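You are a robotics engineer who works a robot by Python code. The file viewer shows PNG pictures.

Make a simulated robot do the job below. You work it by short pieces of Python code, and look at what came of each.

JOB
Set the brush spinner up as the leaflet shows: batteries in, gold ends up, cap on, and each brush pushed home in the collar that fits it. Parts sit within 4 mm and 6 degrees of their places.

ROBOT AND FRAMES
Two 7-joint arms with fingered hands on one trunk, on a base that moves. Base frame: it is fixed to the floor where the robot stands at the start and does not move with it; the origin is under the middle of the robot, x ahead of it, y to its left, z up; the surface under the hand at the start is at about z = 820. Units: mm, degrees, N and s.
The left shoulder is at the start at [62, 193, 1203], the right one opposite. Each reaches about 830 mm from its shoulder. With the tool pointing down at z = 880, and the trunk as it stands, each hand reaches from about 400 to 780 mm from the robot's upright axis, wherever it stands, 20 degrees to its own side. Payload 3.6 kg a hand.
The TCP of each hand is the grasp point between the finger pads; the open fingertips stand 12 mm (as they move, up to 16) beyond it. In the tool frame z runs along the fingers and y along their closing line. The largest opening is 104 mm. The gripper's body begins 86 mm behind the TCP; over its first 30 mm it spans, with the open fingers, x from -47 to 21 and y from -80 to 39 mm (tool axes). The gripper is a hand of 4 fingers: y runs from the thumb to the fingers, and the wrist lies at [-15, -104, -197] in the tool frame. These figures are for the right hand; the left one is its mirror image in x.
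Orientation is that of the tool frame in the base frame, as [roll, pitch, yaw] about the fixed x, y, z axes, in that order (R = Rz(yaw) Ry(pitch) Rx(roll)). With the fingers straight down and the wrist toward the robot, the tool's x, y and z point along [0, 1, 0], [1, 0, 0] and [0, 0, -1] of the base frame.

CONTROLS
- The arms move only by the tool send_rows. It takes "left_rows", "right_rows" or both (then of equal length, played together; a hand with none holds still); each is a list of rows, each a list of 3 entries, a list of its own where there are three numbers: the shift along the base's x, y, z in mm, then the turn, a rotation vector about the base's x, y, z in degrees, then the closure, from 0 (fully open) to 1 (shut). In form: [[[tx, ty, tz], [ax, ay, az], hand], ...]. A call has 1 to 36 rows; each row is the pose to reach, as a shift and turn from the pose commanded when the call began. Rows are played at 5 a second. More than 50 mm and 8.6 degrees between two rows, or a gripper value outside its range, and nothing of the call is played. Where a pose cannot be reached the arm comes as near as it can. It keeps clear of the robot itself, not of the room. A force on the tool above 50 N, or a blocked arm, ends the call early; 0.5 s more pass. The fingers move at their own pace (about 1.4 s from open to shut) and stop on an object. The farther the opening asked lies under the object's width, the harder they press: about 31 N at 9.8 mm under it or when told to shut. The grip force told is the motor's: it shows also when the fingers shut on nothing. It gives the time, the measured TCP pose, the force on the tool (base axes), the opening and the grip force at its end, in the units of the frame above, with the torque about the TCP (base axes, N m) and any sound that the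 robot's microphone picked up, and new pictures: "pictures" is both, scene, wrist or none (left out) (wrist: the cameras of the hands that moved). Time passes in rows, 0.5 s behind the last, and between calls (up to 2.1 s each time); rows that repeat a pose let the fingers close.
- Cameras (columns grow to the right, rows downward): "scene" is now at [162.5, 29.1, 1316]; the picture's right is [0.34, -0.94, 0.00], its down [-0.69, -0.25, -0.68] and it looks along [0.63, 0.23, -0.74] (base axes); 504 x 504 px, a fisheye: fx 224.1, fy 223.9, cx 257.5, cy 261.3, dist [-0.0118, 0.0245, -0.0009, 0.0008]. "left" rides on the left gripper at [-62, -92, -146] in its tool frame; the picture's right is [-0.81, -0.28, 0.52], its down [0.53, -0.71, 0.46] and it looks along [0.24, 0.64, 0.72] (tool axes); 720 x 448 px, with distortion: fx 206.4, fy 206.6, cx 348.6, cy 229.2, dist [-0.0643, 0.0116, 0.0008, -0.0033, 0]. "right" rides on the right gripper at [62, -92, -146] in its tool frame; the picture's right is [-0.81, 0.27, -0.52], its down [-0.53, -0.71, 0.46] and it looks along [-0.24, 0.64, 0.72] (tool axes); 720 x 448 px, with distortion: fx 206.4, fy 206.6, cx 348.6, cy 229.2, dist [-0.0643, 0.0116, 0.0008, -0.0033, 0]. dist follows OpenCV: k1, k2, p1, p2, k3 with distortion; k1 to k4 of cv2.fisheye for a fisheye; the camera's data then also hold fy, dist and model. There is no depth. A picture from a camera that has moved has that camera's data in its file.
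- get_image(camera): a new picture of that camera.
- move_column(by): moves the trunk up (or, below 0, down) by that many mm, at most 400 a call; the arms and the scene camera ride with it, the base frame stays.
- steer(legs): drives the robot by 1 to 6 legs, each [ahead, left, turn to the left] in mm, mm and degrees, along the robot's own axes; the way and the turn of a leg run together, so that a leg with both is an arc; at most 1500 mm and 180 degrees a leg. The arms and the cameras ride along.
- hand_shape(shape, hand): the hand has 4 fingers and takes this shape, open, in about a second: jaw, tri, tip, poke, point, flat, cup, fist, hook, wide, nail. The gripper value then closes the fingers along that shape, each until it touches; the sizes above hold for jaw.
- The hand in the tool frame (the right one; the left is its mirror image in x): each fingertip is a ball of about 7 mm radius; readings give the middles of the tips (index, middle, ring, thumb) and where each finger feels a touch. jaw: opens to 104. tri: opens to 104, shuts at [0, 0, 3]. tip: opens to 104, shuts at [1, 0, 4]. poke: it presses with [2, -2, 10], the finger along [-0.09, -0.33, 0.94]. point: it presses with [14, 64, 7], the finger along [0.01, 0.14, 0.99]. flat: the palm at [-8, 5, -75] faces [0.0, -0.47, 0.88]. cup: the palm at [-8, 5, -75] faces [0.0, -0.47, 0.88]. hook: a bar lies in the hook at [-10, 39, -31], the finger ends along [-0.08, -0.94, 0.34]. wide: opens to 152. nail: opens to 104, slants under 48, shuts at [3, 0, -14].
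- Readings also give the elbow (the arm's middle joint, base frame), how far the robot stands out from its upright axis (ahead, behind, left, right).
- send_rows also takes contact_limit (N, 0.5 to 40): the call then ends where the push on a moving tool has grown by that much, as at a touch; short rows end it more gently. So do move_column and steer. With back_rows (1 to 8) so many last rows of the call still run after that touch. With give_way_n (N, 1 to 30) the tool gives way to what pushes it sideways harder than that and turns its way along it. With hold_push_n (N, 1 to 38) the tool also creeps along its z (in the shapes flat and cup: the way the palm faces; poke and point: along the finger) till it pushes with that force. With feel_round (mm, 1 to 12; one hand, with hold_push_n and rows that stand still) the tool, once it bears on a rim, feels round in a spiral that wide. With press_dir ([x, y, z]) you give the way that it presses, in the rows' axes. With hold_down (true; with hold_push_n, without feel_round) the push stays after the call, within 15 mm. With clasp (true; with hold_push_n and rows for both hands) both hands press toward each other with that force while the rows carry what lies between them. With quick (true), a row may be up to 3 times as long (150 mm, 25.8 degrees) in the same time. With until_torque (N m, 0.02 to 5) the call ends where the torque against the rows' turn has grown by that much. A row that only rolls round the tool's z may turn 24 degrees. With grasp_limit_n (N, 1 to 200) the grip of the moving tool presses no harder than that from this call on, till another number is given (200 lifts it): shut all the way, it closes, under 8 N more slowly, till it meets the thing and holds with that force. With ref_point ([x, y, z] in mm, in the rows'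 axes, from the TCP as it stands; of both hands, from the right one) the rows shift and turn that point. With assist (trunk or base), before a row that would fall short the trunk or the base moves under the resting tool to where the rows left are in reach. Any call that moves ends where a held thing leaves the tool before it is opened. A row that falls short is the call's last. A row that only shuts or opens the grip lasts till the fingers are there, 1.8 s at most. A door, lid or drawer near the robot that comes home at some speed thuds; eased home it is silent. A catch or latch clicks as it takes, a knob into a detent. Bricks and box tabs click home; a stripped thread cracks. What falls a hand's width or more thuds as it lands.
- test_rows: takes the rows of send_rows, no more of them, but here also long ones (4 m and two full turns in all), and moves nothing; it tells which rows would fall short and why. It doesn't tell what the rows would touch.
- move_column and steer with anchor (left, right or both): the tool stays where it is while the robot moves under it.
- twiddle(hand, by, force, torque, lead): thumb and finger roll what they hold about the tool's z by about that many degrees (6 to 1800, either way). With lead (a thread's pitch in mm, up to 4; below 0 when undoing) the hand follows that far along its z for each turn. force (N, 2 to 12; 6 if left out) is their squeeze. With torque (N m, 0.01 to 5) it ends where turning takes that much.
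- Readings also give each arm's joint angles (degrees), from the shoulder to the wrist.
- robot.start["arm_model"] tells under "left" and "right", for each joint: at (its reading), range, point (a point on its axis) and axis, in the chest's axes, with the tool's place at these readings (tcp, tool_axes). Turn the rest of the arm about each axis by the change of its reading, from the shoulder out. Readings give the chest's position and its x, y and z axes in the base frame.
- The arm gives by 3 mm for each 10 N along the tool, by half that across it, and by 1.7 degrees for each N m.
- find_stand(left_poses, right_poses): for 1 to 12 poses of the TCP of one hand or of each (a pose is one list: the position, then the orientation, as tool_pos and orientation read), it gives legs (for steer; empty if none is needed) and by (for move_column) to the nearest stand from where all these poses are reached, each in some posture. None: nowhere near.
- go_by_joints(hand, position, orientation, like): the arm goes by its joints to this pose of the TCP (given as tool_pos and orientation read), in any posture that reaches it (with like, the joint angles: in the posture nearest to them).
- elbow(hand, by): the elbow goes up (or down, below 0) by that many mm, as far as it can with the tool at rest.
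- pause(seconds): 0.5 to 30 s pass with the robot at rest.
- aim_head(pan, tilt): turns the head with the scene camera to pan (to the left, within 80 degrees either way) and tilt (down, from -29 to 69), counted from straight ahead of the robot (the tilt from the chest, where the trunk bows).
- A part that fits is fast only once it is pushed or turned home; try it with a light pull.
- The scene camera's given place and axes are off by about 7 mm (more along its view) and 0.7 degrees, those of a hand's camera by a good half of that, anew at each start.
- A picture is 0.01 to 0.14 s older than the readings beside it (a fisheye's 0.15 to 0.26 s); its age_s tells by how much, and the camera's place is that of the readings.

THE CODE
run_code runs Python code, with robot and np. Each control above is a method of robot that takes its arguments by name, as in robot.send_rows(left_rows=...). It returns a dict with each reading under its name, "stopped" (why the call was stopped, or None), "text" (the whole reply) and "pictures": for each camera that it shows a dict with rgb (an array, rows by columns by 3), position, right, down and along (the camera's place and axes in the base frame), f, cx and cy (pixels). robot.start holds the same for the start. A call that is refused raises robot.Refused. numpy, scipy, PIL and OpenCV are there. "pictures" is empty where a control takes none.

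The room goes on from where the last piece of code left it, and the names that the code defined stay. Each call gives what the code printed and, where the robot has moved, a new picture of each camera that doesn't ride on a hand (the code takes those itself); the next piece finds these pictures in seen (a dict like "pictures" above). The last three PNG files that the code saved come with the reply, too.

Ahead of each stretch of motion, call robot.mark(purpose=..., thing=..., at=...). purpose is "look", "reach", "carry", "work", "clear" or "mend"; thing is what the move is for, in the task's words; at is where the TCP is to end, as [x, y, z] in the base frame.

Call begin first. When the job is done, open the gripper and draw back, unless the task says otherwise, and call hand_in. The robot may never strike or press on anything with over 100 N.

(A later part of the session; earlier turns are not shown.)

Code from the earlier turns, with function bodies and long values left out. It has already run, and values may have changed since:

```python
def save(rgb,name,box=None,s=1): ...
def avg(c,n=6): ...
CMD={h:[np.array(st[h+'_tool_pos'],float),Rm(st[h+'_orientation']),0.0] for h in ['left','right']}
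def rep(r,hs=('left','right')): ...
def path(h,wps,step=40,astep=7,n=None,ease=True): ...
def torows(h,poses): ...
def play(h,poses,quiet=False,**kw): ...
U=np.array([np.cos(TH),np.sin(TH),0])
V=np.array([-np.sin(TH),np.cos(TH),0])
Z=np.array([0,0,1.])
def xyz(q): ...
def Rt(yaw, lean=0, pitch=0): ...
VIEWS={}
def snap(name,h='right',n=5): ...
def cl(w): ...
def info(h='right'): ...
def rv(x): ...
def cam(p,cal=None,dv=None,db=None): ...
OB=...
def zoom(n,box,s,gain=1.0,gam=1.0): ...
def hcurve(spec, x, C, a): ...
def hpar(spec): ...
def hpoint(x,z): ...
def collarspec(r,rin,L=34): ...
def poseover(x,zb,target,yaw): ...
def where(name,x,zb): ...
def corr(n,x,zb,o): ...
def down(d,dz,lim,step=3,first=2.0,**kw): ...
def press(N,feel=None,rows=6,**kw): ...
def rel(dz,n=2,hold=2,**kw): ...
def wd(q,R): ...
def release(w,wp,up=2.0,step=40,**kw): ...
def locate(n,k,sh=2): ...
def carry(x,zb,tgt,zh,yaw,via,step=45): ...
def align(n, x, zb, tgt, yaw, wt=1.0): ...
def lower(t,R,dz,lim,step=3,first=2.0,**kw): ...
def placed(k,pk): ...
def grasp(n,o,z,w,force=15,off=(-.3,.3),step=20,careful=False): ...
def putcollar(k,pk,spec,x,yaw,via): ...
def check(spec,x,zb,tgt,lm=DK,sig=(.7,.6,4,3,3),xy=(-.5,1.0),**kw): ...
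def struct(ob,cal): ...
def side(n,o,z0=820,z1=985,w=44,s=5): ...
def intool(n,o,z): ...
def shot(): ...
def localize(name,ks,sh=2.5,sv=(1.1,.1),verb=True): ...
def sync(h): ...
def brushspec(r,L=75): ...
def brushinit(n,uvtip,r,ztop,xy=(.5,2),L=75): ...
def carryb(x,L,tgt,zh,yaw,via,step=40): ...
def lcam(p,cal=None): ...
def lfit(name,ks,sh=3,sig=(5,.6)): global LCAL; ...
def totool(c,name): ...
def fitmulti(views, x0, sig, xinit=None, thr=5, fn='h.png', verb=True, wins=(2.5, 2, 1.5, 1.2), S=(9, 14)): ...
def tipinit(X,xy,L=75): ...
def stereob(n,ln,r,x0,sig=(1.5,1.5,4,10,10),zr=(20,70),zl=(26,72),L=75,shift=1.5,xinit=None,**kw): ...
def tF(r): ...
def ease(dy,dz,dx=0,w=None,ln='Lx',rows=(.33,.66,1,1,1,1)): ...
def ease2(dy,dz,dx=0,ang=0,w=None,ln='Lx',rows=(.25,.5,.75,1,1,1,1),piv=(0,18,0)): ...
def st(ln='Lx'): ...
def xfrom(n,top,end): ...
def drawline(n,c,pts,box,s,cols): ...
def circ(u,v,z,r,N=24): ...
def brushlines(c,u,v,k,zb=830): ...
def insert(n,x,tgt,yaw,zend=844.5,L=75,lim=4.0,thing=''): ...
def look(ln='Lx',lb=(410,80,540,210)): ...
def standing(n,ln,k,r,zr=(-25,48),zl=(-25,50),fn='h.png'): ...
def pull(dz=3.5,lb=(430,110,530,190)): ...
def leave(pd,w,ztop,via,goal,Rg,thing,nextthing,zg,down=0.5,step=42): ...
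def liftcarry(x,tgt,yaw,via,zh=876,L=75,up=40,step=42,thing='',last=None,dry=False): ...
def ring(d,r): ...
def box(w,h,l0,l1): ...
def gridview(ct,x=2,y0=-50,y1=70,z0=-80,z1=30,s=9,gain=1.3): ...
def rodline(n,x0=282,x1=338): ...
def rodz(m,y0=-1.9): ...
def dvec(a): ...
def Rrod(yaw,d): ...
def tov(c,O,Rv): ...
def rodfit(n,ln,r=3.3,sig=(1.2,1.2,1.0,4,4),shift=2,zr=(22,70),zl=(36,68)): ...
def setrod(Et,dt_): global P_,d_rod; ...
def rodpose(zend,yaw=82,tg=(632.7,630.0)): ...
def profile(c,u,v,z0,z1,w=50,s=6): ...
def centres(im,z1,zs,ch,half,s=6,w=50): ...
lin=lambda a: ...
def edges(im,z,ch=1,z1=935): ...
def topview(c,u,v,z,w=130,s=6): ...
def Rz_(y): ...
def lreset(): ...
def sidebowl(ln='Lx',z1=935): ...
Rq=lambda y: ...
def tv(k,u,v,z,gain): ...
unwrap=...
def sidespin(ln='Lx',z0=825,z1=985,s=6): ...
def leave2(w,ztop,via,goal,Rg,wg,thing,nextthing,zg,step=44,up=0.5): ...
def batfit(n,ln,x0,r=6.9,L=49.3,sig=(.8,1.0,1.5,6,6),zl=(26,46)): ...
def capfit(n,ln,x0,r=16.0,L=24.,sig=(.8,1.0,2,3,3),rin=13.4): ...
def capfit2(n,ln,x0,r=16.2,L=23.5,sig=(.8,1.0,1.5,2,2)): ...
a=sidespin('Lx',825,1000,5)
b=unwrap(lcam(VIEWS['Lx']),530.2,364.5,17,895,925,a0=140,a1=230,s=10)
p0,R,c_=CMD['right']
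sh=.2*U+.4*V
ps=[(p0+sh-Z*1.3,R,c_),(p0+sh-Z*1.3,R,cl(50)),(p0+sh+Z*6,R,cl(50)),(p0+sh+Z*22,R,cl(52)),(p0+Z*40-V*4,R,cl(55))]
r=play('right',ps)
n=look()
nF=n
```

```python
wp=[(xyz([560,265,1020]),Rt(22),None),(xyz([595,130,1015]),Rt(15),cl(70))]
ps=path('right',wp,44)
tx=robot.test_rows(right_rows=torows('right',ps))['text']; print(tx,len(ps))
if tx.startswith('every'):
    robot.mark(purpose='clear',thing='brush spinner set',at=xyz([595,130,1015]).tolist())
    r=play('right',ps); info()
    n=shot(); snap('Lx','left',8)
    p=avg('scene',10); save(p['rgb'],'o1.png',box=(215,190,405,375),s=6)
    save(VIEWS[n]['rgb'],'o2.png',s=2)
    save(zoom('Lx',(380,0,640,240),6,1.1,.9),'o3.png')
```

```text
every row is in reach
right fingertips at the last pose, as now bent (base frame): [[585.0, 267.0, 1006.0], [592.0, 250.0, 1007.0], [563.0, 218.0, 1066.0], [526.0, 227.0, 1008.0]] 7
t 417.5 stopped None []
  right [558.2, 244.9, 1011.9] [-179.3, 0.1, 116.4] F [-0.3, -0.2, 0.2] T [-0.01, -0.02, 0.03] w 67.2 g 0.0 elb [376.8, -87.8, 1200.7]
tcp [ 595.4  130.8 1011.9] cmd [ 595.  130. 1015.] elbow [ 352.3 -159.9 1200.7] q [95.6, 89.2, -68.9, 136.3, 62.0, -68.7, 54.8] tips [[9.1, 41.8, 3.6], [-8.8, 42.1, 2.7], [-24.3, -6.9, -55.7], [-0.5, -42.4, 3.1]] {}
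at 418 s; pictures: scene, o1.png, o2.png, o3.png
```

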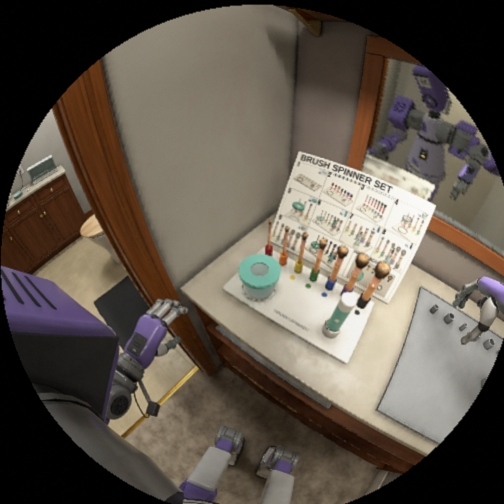

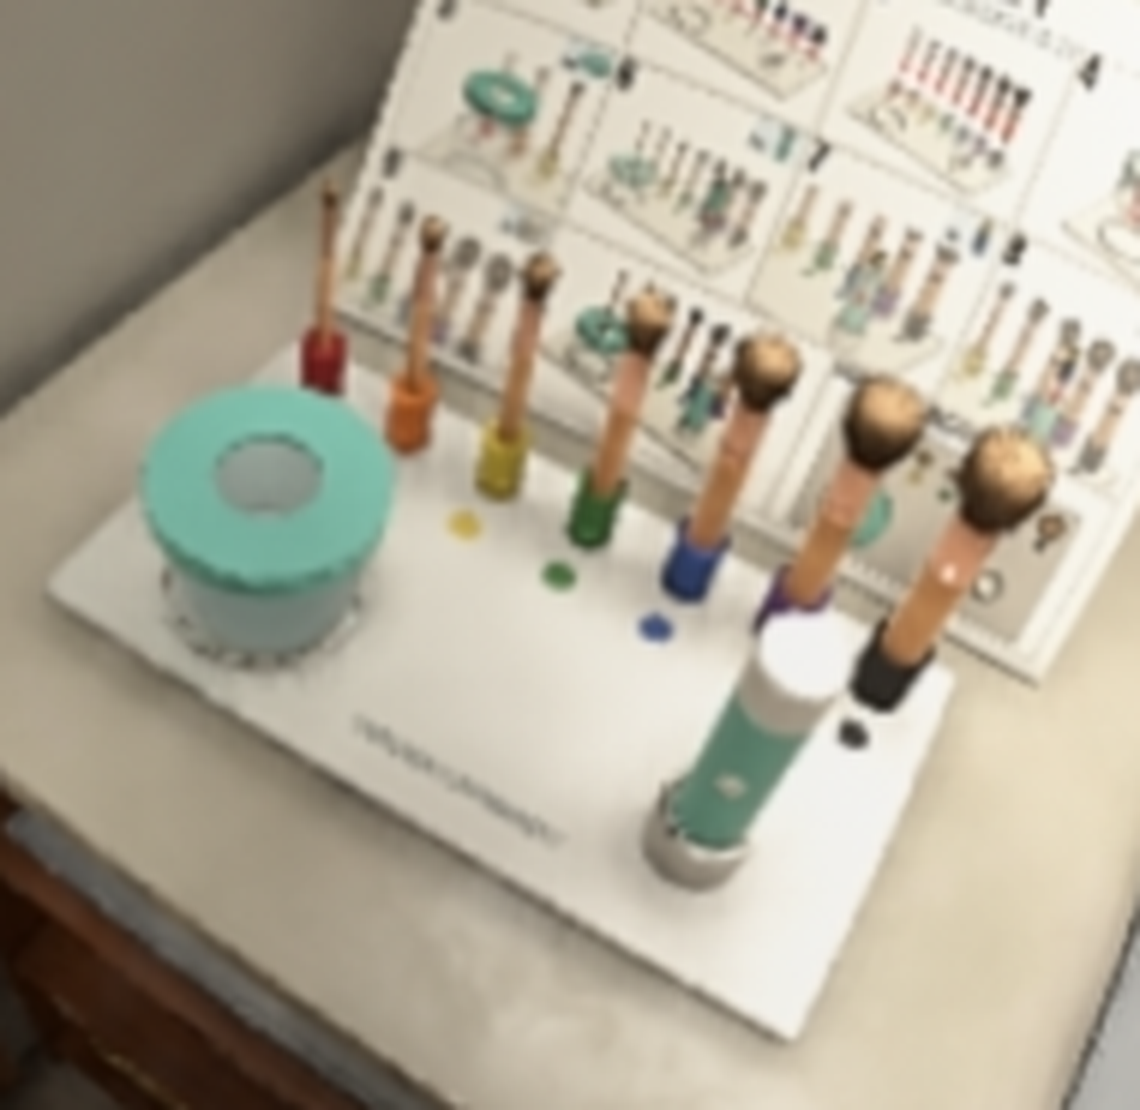

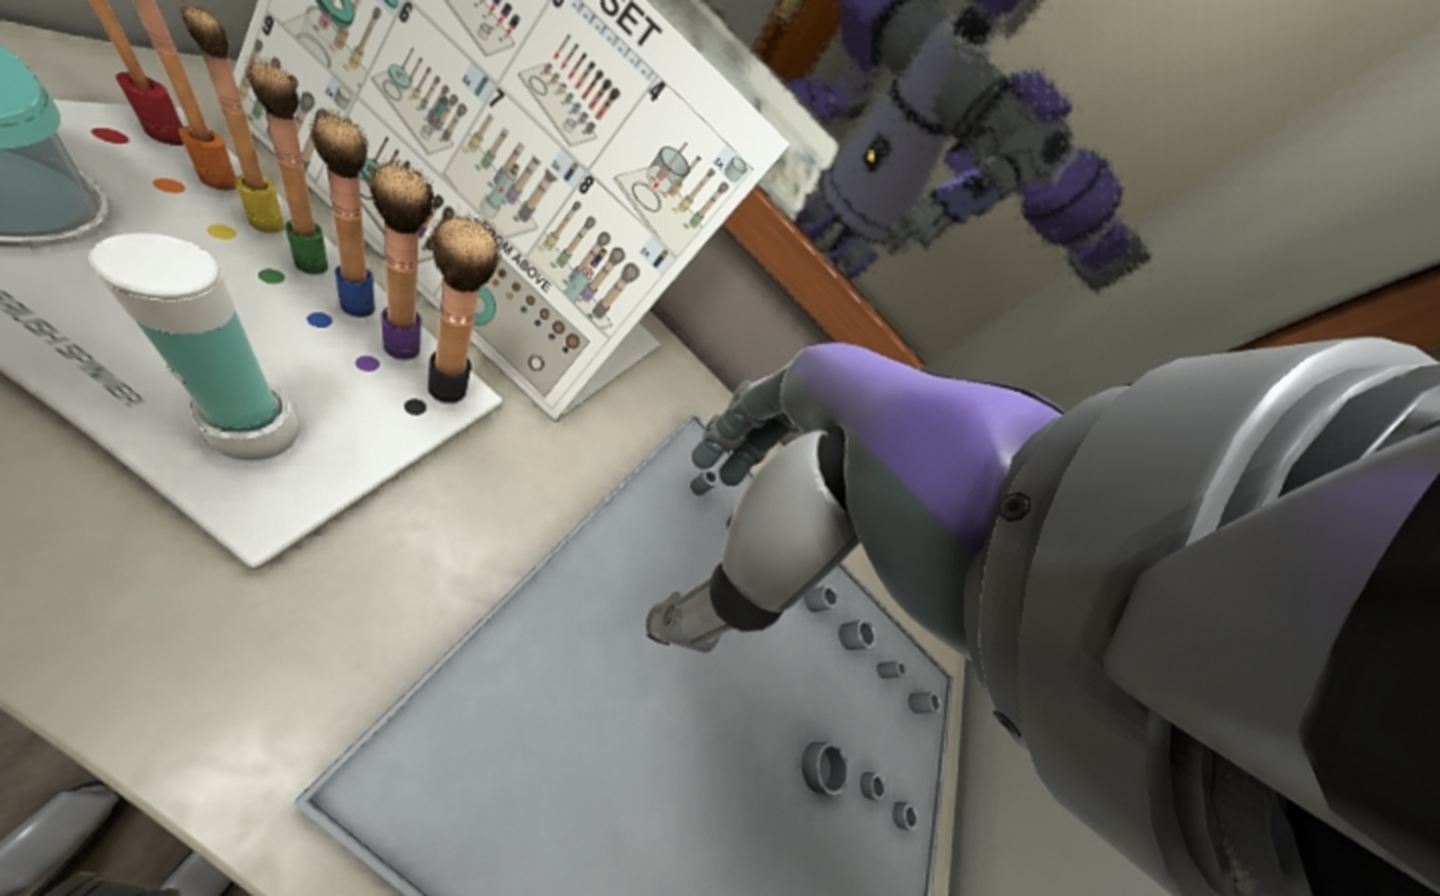

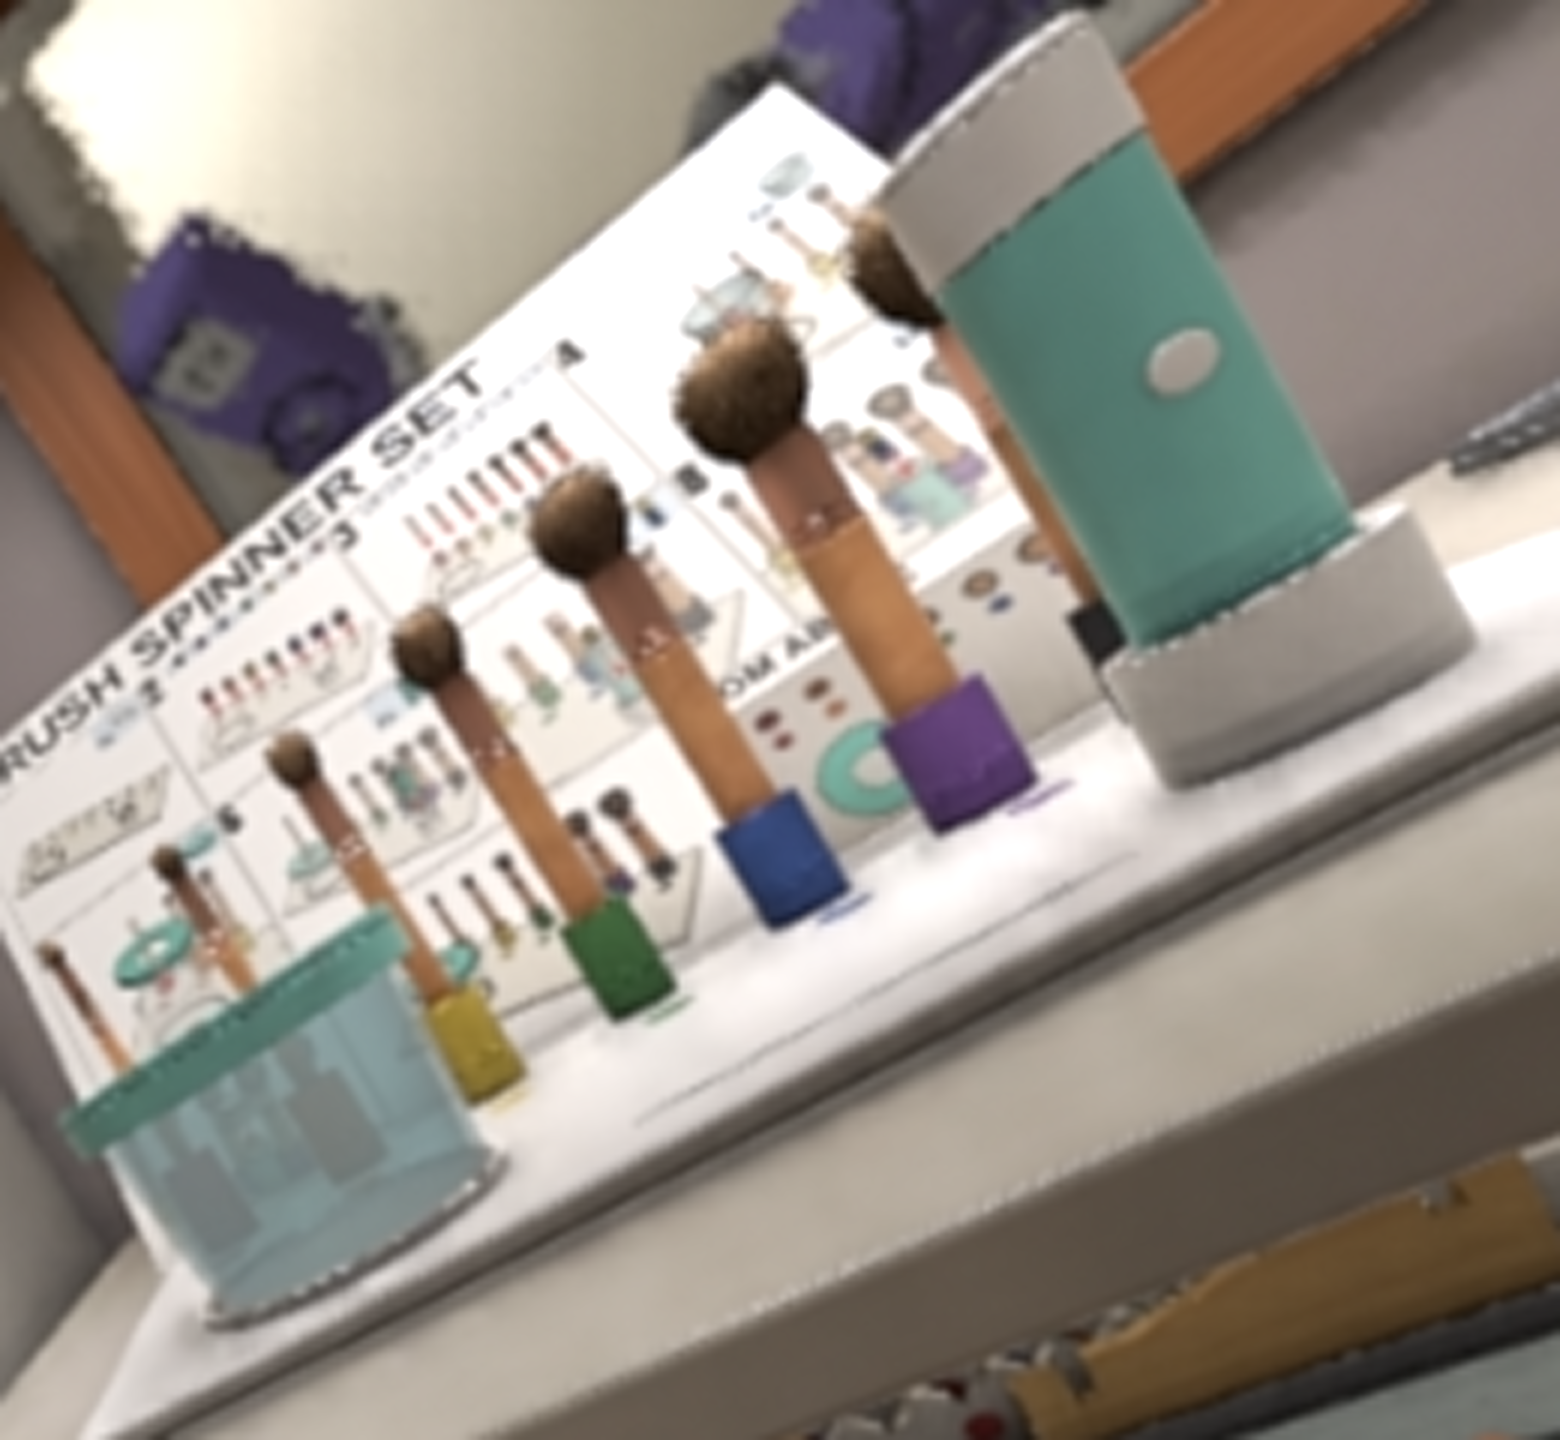

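```python
ks=['red','orange','yellow','green','blue','purple','black']
localize(nF,['dO','dY','dG','dB','blue','green','yellow','orange','red','sock'])
localize(n,['dO','dY','dG','dB','dP','dK','blue','green','purple','black','sock'])
lreset(); lfit('Lx',['green','blue','purple','yellow','sock'],sig=(2,.25))
lines=[[xyz([OB[k]['u'],OB[k]['v'],z]) for z in np.linspace(835,990,12)] for k in ks]
ex=[circ(525.3,577.7,906.8,OB['ring2']['r'],48),circ(530.2,364.5,972,16,32)]
cols=[(0,255,255)]*7+[(255,0,255)]*2
save(drawline(nF,cam(VIEWS[nF]),lines+ex,(160,90,400,330),5,cols),'o1.png')
save(drawline(n,cam(VIEWS[n]),lines+ex,(0,0,270,240),5,cols),'o2.png')
save(drawline('Lx',lcam(VIEWS['Lx']),lines+ex,(380,0,640,240),5,cols),'o3.png')
```

```text
localized on 10 [1.1, -0.46, 0.66, 0.0, -0.0, -0.0]
localized on 11 [0.23, -0.88, 0.27, -0.04, 0.04, -0.06]
left cam [-2.0, 3.12, -0.21, -0.35, -0.26, -0.18] n 183 med 0.15
at 418 s; pictures: o1.png, o2.png, o3.png
```

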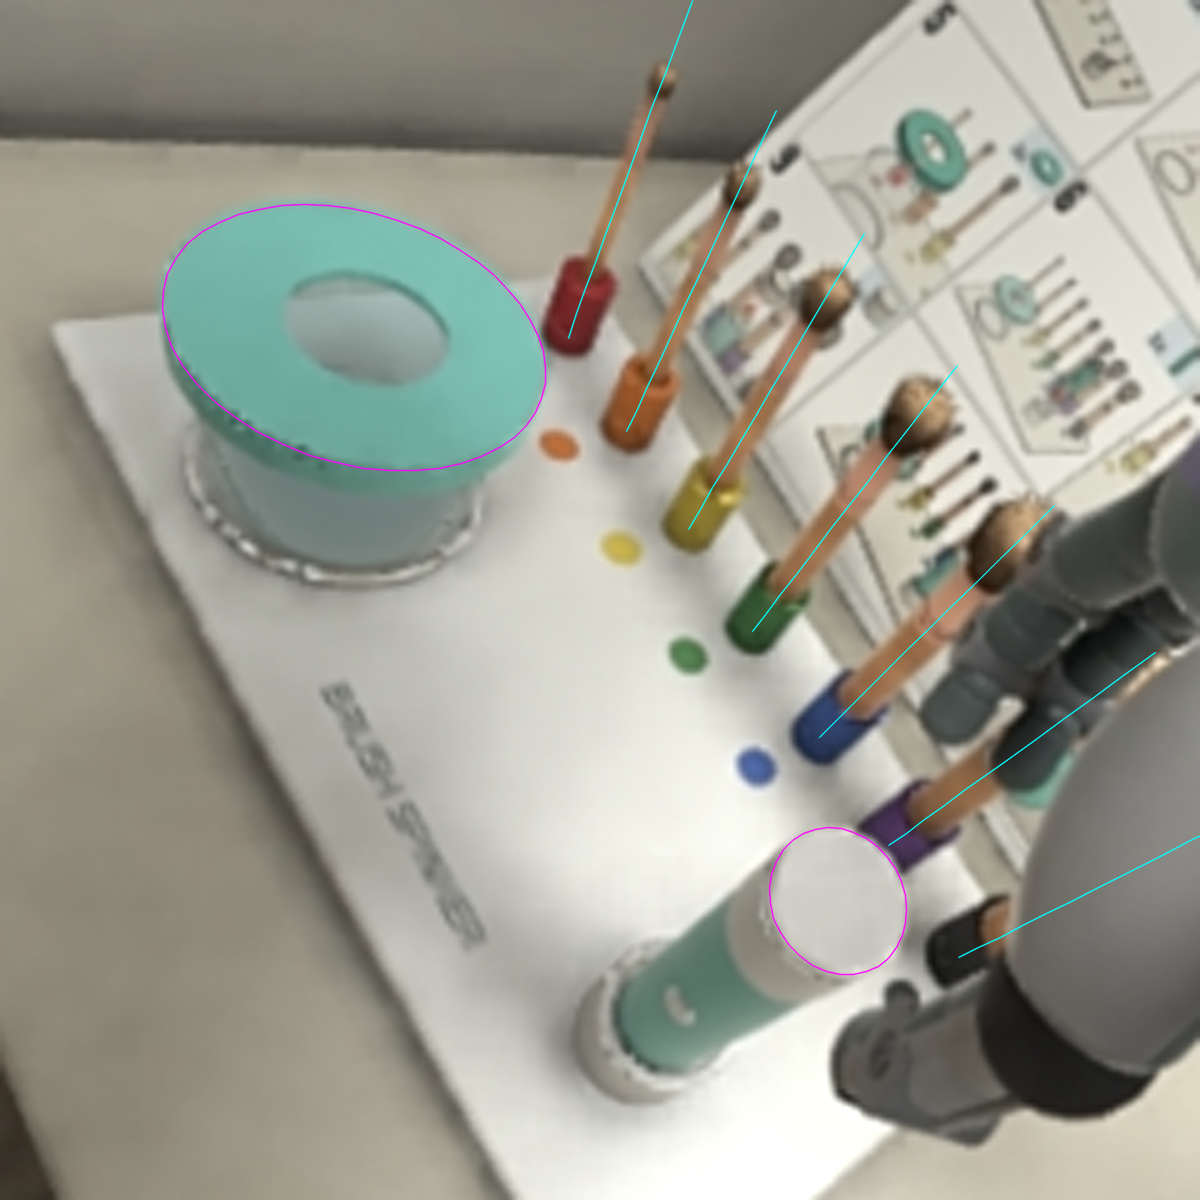

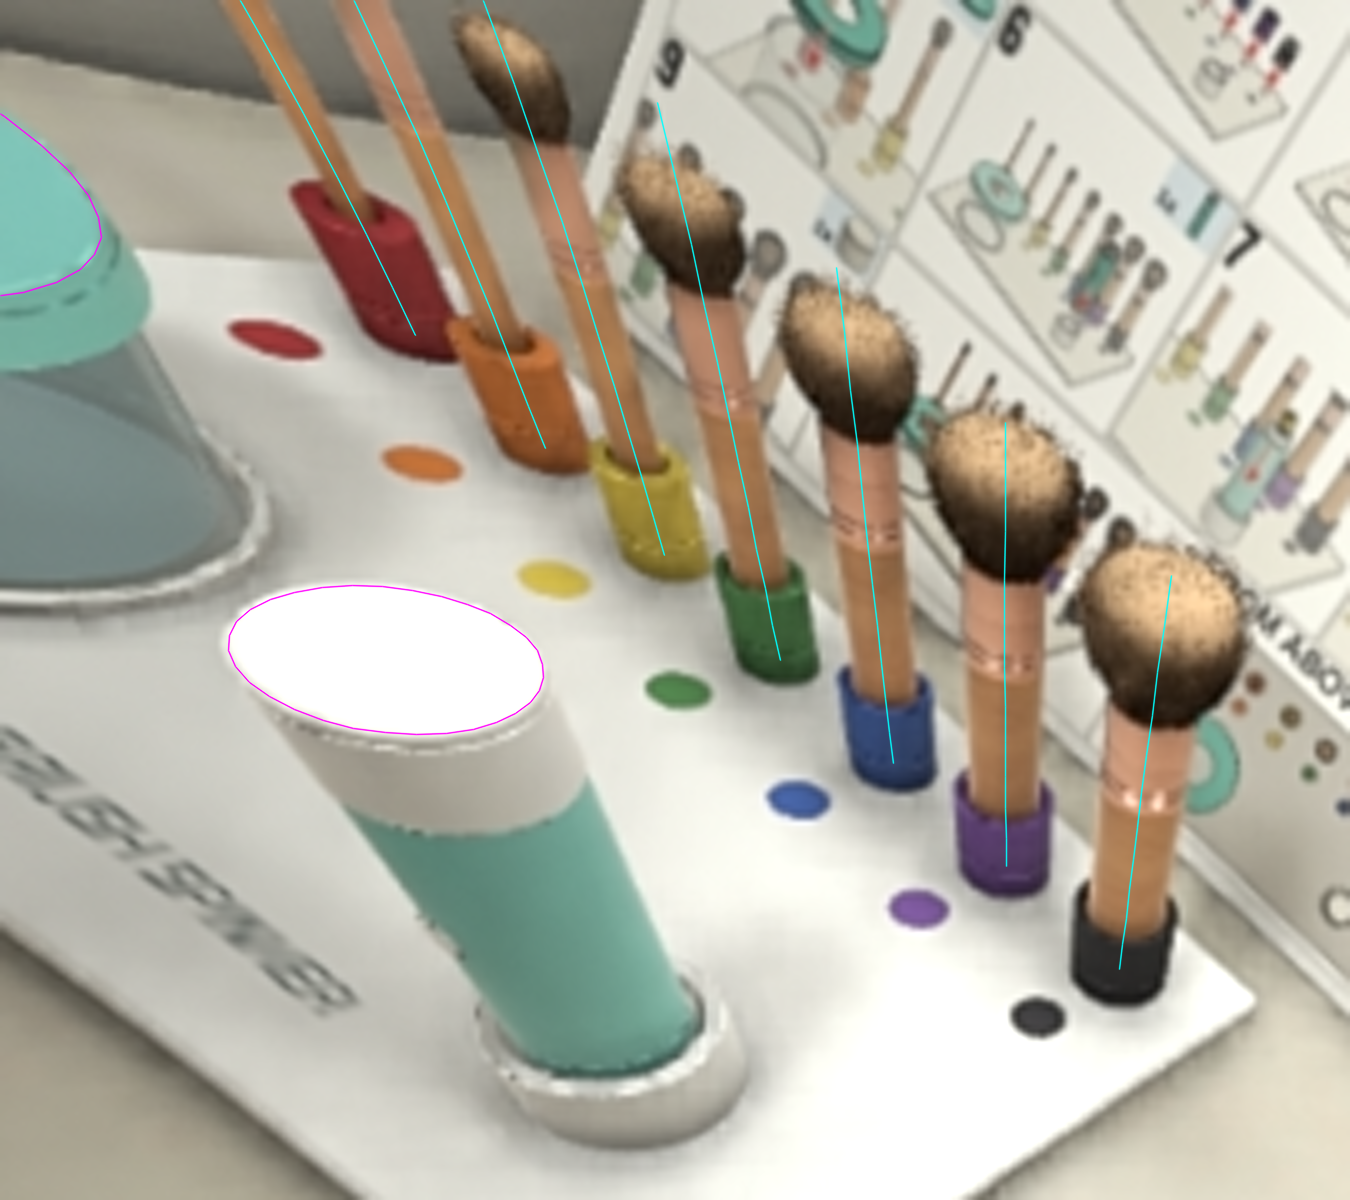

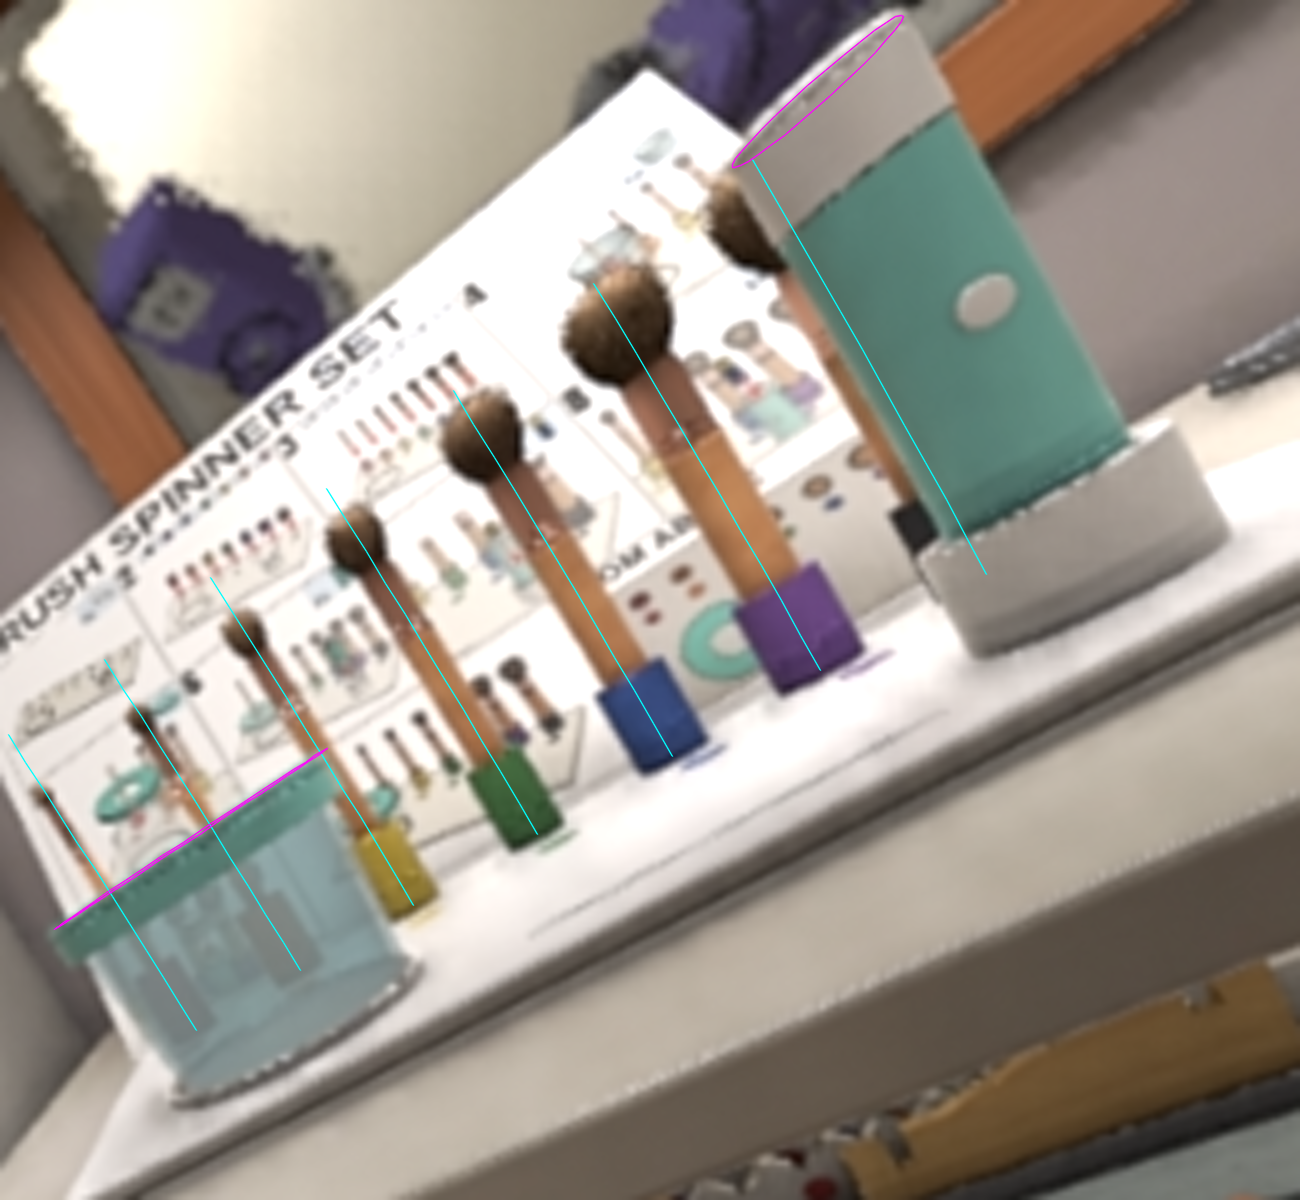

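Request:
hand_in()

```text
Handed in.
```

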